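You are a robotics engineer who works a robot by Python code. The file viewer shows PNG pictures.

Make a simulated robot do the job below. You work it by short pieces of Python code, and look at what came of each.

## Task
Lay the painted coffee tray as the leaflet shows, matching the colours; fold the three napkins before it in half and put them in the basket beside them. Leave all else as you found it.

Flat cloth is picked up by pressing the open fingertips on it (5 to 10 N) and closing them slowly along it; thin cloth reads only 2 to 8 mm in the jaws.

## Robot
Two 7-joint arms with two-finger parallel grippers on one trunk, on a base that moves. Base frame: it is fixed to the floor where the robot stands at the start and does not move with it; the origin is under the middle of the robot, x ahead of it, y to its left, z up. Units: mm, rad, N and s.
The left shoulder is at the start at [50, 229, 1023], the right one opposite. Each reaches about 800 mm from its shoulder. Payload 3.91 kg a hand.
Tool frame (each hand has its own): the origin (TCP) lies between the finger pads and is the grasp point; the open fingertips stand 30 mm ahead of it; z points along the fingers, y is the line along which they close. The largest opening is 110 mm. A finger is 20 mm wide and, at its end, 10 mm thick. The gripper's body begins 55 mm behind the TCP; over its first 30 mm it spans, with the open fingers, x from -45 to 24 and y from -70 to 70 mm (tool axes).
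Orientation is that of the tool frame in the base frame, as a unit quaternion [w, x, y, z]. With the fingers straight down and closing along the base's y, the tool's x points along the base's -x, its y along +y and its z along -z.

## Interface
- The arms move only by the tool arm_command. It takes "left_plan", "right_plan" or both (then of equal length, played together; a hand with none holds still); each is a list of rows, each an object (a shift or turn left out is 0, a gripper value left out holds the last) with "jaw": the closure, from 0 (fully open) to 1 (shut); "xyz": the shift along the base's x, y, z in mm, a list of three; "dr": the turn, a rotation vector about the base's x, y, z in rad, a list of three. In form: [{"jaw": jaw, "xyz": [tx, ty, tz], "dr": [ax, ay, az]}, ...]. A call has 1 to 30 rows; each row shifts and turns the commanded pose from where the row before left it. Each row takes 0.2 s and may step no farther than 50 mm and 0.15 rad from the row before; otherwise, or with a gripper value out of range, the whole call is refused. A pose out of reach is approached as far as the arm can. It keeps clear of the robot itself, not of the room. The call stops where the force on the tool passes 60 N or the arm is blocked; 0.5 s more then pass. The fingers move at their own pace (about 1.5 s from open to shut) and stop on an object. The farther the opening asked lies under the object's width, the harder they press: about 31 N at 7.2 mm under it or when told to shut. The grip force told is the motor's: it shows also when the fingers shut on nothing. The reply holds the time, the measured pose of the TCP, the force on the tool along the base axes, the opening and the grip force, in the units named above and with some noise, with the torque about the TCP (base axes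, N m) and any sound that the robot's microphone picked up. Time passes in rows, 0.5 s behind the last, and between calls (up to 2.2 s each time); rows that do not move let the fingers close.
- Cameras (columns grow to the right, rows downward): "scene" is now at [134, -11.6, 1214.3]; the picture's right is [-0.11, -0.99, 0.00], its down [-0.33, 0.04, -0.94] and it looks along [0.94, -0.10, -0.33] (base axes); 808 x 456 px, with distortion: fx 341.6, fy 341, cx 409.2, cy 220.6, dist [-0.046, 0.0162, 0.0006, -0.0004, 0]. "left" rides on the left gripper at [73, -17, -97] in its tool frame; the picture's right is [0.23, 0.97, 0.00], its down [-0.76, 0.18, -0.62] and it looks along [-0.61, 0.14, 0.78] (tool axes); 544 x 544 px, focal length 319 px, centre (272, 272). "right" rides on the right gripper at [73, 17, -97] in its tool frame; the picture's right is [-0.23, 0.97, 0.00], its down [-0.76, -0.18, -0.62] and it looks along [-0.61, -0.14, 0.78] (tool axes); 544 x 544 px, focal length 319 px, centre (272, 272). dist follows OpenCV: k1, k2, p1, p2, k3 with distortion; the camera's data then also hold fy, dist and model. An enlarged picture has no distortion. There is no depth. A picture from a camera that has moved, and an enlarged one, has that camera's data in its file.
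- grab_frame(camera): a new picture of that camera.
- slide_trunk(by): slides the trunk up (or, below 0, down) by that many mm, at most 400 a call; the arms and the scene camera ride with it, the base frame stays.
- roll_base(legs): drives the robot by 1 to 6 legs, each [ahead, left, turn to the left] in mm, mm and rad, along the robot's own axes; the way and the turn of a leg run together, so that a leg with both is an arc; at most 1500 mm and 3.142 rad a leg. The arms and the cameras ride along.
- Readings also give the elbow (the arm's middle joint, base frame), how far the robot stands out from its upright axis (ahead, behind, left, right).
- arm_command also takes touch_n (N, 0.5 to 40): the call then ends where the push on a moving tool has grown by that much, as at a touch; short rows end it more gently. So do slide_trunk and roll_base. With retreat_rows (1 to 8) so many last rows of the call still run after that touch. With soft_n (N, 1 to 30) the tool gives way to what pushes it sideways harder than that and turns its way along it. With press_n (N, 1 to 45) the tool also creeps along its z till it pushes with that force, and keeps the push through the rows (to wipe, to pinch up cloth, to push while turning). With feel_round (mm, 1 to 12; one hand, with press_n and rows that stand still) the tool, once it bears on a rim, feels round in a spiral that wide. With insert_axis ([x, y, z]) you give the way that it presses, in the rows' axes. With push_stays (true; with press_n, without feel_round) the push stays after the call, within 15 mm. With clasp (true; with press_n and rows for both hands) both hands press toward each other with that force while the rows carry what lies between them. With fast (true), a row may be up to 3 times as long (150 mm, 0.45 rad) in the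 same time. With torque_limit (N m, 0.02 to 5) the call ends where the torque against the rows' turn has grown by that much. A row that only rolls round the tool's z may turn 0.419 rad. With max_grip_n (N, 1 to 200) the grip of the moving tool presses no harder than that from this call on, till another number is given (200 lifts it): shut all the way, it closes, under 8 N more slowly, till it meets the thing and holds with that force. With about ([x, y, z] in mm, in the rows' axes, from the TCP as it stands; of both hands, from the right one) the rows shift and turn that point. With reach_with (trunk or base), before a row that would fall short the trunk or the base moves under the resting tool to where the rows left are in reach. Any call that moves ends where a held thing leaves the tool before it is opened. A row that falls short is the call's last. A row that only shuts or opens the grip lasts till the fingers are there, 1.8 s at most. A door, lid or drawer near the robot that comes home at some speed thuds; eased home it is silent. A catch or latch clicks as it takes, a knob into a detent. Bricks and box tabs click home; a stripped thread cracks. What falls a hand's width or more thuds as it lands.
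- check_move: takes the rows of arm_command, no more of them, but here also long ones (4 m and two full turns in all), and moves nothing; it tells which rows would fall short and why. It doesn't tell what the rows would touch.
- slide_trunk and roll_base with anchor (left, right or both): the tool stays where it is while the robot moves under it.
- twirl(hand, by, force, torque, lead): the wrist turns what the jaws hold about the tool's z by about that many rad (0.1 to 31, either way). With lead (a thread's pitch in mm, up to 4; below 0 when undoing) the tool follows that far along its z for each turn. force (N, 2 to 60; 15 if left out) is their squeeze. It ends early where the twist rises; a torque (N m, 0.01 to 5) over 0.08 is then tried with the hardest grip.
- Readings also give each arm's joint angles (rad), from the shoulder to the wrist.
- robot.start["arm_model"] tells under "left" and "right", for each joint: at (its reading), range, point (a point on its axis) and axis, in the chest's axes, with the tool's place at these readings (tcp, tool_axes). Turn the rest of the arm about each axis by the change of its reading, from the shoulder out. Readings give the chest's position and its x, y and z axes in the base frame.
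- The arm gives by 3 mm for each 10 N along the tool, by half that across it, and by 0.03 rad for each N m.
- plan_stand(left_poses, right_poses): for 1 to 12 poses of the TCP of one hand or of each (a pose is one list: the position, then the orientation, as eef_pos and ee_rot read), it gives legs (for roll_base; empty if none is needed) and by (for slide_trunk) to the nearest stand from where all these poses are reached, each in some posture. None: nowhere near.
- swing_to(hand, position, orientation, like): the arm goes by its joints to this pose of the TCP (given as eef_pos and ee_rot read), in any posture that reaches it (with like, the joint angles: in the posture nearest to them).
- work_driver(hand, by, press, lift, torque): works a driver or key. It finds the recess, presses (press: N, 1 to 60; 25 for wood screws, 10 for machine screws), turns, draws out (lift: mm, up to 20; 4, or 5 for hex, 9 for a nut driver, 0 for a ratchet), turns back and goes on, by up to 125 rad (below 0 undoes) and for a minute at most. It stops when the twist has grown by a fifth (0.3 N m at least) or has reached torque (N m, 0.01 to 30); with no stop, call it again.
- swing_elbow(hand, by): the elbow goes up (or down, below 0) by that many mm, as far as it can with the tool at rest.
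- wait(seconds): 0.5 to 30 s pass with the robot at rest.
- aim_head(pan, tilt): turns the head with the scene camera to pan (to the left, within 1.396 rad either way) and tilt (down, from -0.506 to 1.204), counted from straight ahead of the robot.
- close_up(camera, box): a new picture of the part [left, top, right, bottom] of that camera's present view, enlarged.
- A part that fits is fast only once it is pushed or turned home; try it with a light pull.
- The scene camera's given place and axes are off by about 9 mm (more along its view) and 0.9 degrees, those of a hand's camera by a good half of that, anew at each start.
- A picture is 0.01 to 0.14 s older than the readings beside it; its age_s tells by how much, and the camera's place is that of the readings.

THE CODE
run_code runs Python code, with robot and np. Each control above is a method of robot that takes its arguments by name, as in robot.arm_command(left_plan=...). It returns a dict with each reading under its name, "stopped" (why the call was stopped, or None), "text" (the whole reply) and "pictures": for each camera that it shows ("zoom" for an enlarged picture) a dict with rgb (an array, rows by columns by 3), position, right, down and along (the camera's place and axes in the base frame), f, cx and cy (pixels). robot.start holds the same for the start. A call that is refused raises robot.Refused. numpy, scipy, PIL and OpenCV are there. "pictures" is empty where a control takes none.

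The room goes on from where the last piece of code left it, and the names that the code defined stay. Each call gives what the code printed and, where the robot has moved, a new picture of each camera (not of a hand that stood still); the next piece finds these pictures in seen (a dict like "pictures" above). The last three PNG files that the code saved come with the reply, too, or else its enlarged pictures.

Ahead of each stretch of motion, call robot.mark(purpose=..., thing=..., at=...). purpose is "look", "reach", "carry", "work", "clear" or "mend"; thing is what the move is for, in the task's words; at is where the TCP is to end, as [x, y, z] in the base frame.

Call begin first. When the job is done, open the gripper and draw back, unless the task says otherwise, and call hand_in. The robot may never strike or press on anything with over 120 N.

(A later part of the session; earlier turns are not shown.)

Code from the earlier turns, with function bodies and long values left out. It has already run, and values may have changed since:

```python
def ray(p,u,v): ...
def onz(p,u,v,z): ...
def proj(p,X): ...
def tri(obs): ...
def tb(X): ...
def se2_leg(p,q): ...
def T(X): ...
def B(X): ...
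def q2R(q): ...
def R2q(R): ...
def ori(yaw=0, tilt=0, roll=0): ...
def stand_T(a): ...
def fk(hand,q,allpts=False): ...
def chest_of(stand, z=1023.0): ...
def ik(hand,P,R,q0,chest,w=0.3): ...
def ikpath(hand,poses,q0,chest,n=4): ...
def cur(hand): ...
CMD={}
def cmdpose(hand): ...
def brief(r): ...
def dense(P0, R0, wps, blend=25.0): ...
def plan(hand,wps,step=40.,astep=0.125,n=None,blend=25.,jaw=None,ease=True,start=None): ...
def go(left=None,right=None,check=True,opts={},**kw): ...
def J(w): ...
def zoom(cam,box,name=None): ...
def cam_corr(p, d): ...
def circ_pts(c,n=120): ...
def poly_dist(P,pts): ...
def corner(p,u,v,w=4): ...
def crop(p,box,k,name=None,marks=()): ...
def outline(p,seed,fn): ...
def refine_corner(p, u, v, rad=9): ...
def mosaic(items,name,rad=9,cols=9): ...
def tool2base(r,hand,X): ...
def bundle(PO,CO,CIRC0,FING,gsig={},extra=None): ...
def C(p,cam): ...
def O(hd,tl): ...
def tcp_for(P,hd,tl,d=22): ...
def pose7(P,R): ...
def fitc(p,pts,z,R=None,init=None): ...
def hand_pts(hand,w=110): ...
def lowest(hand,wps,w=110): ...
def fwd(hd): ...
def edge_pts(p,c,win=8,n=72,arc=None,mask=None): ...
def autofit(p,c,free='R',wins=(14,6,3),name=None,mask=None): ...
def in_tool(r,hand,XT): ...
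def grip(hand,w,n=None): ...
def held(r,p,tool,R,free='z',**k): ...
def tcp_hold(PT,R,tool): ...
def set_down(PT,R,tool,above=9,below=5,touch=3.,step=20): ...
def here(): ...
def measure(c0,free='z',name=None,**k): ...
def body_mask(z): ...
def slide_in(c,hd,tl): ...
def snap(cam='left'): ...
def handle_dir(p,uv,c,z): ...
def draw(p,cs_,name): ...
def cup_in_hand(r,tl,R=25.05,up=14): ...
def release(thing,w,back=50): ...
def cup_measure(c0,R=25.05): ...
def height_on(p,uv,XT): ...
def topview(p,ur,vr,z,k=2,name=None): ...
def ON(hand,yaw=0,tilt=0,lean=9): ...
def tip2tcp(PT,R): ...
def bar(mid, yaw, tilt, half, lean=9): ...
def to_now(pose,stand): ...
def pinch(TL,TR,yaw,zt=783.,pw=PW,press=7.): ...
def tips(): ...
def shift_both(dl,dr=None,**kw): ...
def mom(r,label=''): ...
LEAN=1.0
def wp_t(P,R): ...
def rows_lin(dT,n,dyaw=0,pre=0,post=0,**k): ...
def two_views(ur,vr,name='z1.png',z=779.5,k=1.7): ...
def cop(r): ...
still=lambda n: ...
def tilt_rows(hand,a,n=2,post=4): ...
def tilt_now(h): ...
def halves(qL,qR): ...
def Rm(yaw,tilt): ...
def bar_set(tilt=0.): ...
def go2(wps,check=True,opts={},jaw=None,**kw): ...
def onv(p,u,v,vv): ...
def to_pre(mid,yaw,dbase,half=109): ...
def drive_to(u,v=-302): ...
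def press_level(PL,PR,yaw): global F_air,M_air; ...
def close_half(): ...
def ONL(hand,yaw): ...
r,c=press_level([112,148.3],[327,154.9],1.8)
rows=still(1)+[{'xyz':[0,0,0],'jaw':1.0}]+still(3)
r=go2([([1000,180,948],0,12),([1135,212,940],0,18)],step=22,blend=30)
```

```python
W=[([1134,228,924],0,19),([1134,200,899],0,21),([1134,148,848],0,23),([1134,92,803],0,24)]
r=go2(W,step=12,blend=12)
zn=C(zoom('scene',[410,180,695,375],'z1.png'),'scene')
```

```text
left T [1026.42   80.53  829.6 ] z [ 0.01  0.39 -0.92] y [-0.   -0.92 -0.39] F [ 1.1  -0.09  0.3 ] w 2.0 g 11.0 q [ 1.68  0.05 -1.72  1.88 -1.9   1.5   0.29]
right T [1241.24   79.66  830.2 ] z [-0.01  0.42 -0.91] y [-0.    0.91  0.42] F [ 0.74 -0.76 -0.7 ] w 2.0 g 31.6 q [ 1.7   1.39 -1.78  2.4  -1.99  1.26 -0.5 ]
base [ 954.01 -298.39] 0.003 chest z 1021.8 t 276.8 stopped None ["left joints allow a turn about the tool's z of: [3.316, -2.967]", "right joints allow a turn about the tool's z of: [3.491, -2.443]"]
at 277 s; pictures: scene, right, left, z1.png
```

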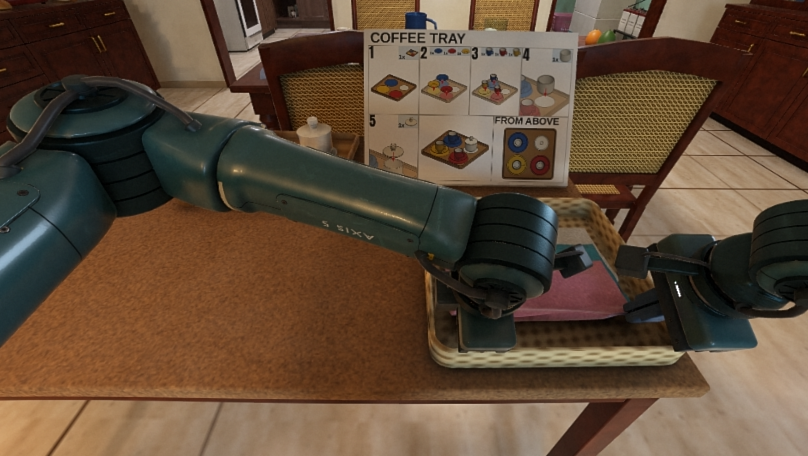

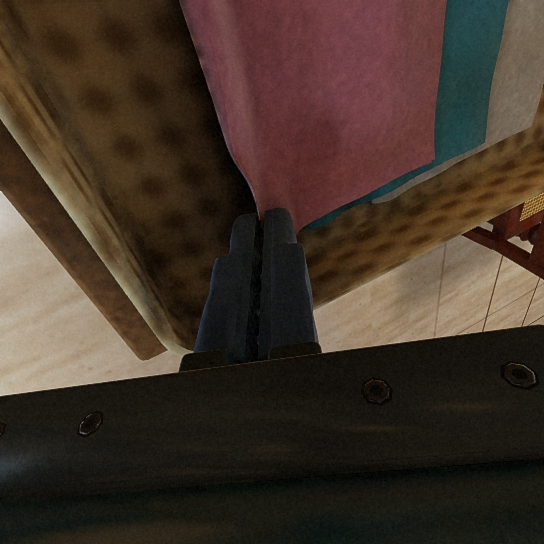

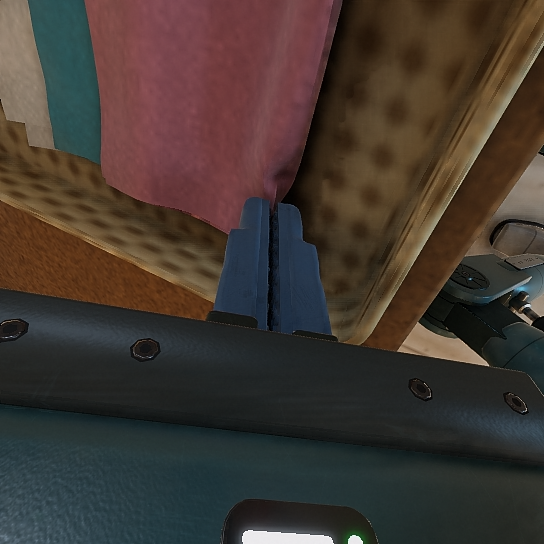

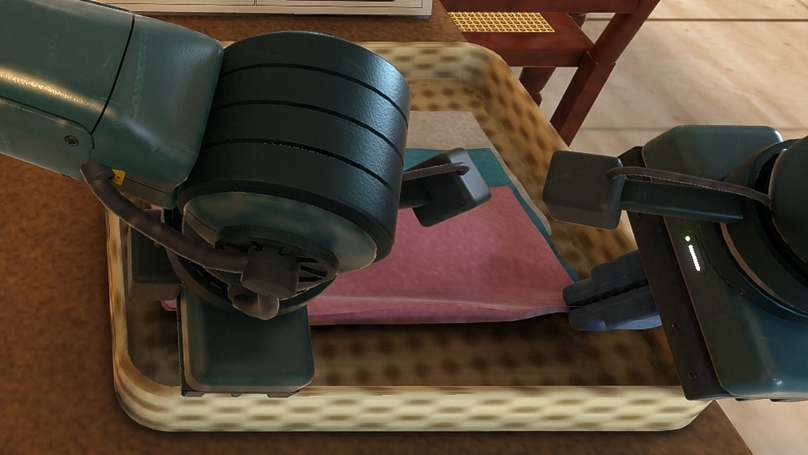

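```python
robot.mark(purpose='clear',thing='pink napkin',at=[float(v) for v in B([700,0,960])])
r=robot.arm_command(left_plan=[{'jaw':J(18)}],right_plan=[{'jaw':J(18)}]); brief(r)
r=go2([([1134,80,812],0,24),([1134,72,885],0,8)],step=14,blend=8)
zn=C(zoom('scene',[410,180,695,375],'z1.png'),'scene')
```

```text
left T [1026.52   80.52  829.6 ] z [ 0.01  0.39 -0.92] y [-0.   -0.92 -0.39] F [ 0.8  -0.06  0.3 ] w 18.0 g 0.0 q [ 1.68  0.05 -1.72  1.88 -1.9   1.5   0.29]
right T [1241.1    79.27  830.  ] z [-0.02  0.42 -0.91] y [-0.    0.91  0.42] F [ 1.44 -0.82 -0.6 ] w 18.0 g 0.2 q [ 1.7   1.4  -1.78  2.4  -2.    1.26 -0.49]
base [ 954.01 -298.39] 0.003 chest z 1021.8 t 277.5 stopped None ['left_mean force: [0.93, 0.0, 0.31]', 'right_mean force: [1.17, -0.68, -0.63]', "left joints allow a turn about the tool's z of: [3.316, -2.967]", "right joints allow a turn about the tool's z of: [3.491, -2.443]"]
left T [1026.17   68.71  914.6 ] z [ 0.02  0.13 -0.99] y [-0.   -0.99 -0.13] F [ 0.29 -0.12  0.1 ] w 18.0 g 0.0 q [ 1.75  0.08 -1.48  1.73 -1.51  1.64  0.09]
right T [1241.14   67.23  915.2 ] z [-0.01  0.15 -0.99] y [0.   0.99 0.15] F [ 0.39 -0.13 -0.3 ] w 18.0 g 0.0 q [ 1.93  1.27 -1.67  2.22 -1.45  1.61 -0.62]
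base [ 954.01 -298.39] 0.003 chest z 1021.7 t 279.4 stopped None ["left joints allow a turn about the tool's z of: [2.967, -2.967]", "right joints allow a turn about the tool's z of: [3.491, -2.269]"]
at 279 s; pictures: scene, right, left, z1.png
```

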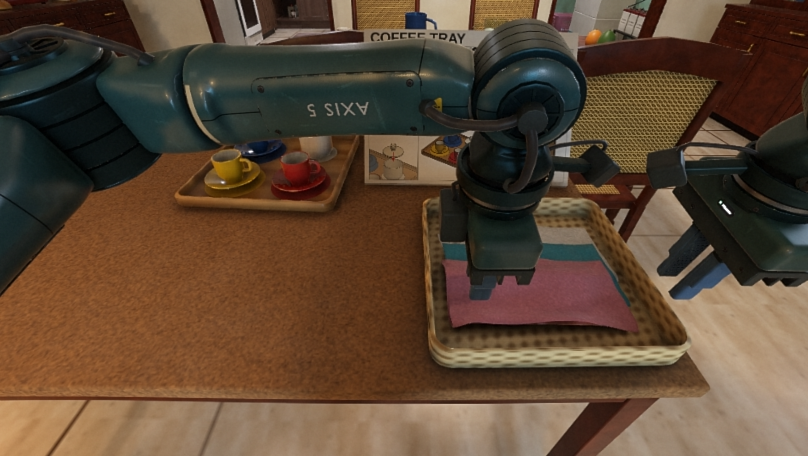

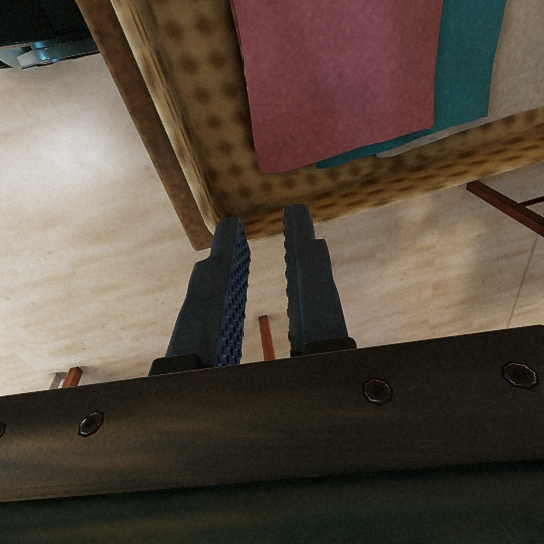

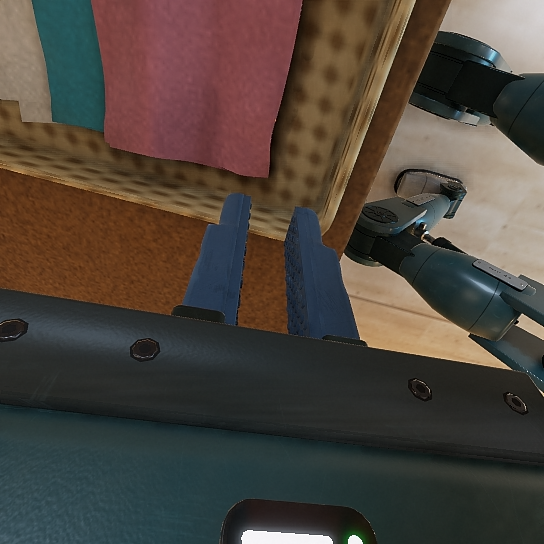

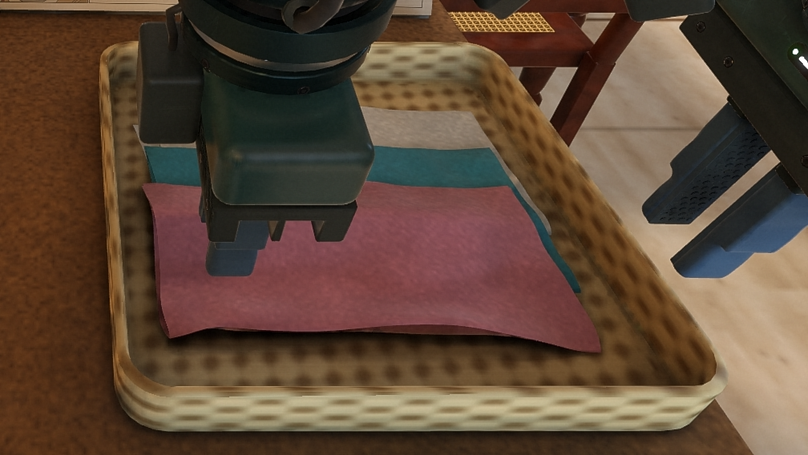

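```python
r=go(left=[(B([700,-10,950]),ON('left',0,0,0))],right=[(B([1300,-10,960]),ON('right',0,0,0))],jaw=0.0,step=36)
za=C(zoom('scene',[160,100,380,225],'z1.png'),'scene')
zb_=C(zoom('scene',[410,180,695,375],'z2.png'),'scene')
Sx=snap('scene')
_=topview(Sx,(950,1330),(0,370),792,k=2,name='z3.png')
for n,c0 in dict(yellow=[589,425,801.3,54],red=[728.6,418,801.3,54],blue=[596,555,801.3,54]).items(): print(n,autofit(za,c0,free='',wins=(8,4,2)))
```

```text
left T [700.21 -10.39 950.  ] z [ 0.  0. -1.] y [-0. -1.  0.] F [0.31 0.08 0.  ] w 110.0 g 0.1 q [ 1.72  1.23 -1.24  2.36 -1.18  1.86 -0.38]
right T [1299.61   -9.39  959.4 ] z [-0.  0. -1.] y [-0.  1.  0.] F [-0.07  0.41 -0.1 ] w 110.0 g 0.1 q [ 2.03  1.5  -1.54  2.26 -1.22  1.92 -0.75]
base [ 954.01 -298.39] 0.003 chest z 1021.9 t 282.2 stopped None ["left joints allow a turn about the tool's z of: [2.618, -3.316]", "right joints allow a turn about the tool's z of: [3.665, -2.269]"]
yellow (array([589.16, 426.23, 801.3 ,  54.  ]), 0.3, 61)
red (array([729.37, 418.67, 801.3 ,  54.  ]), 0.5, 67)
blue (array([596.01, 556.95, 801.3 ,  54.  ]), 0.54, 58)
at 282 s; pictures: scene, right, left, z1.png, z2.png, z3.png
```

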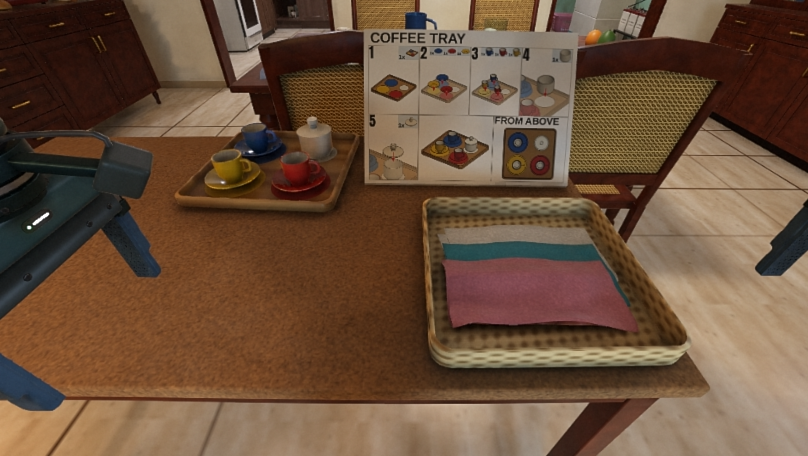

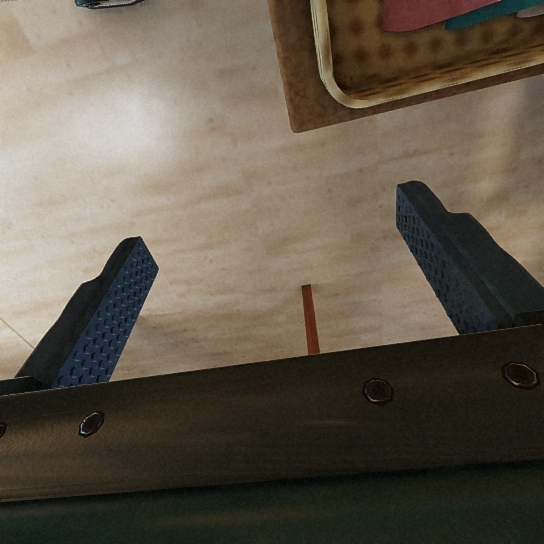

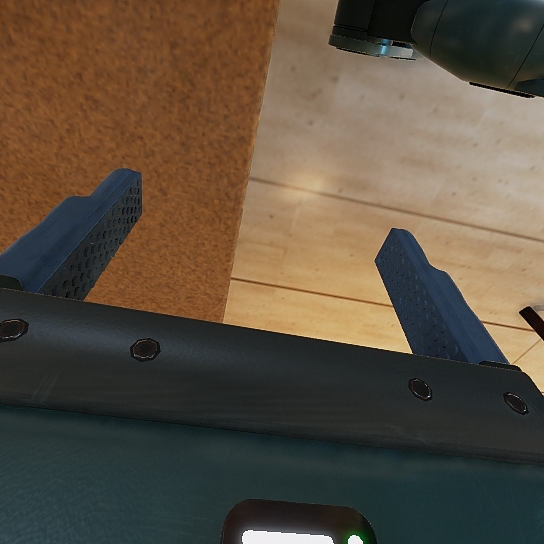

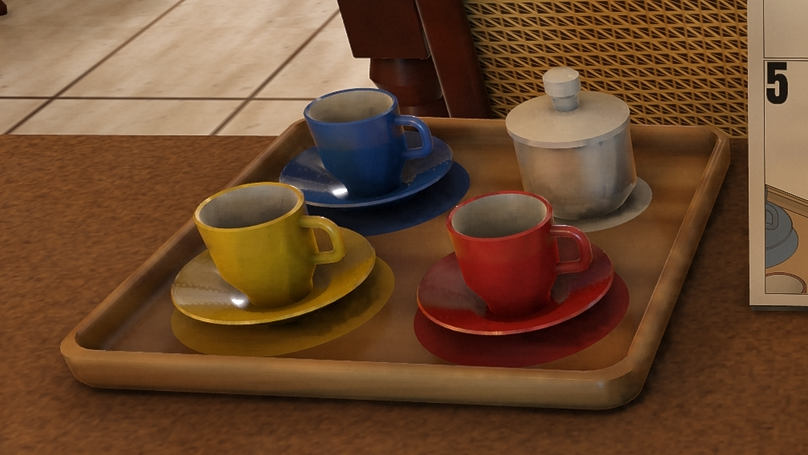

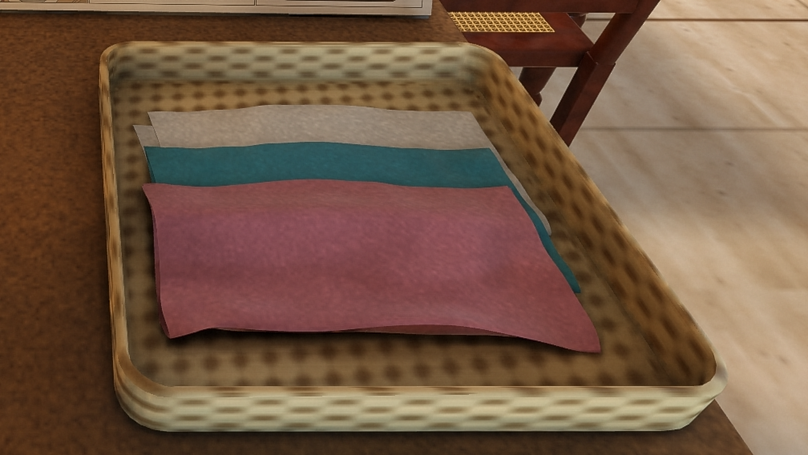

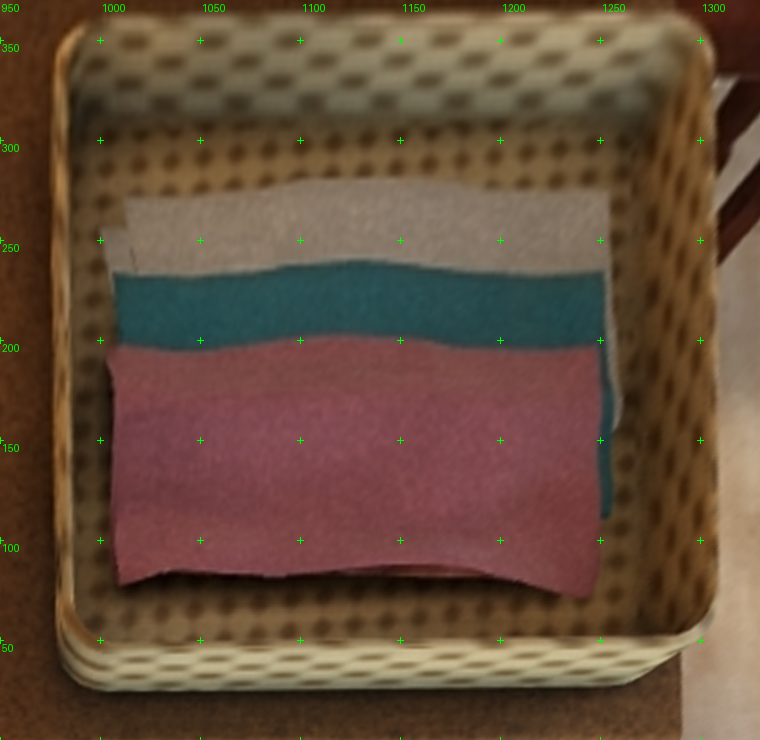

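Request:
hand_in()

```text
Handed in.
```

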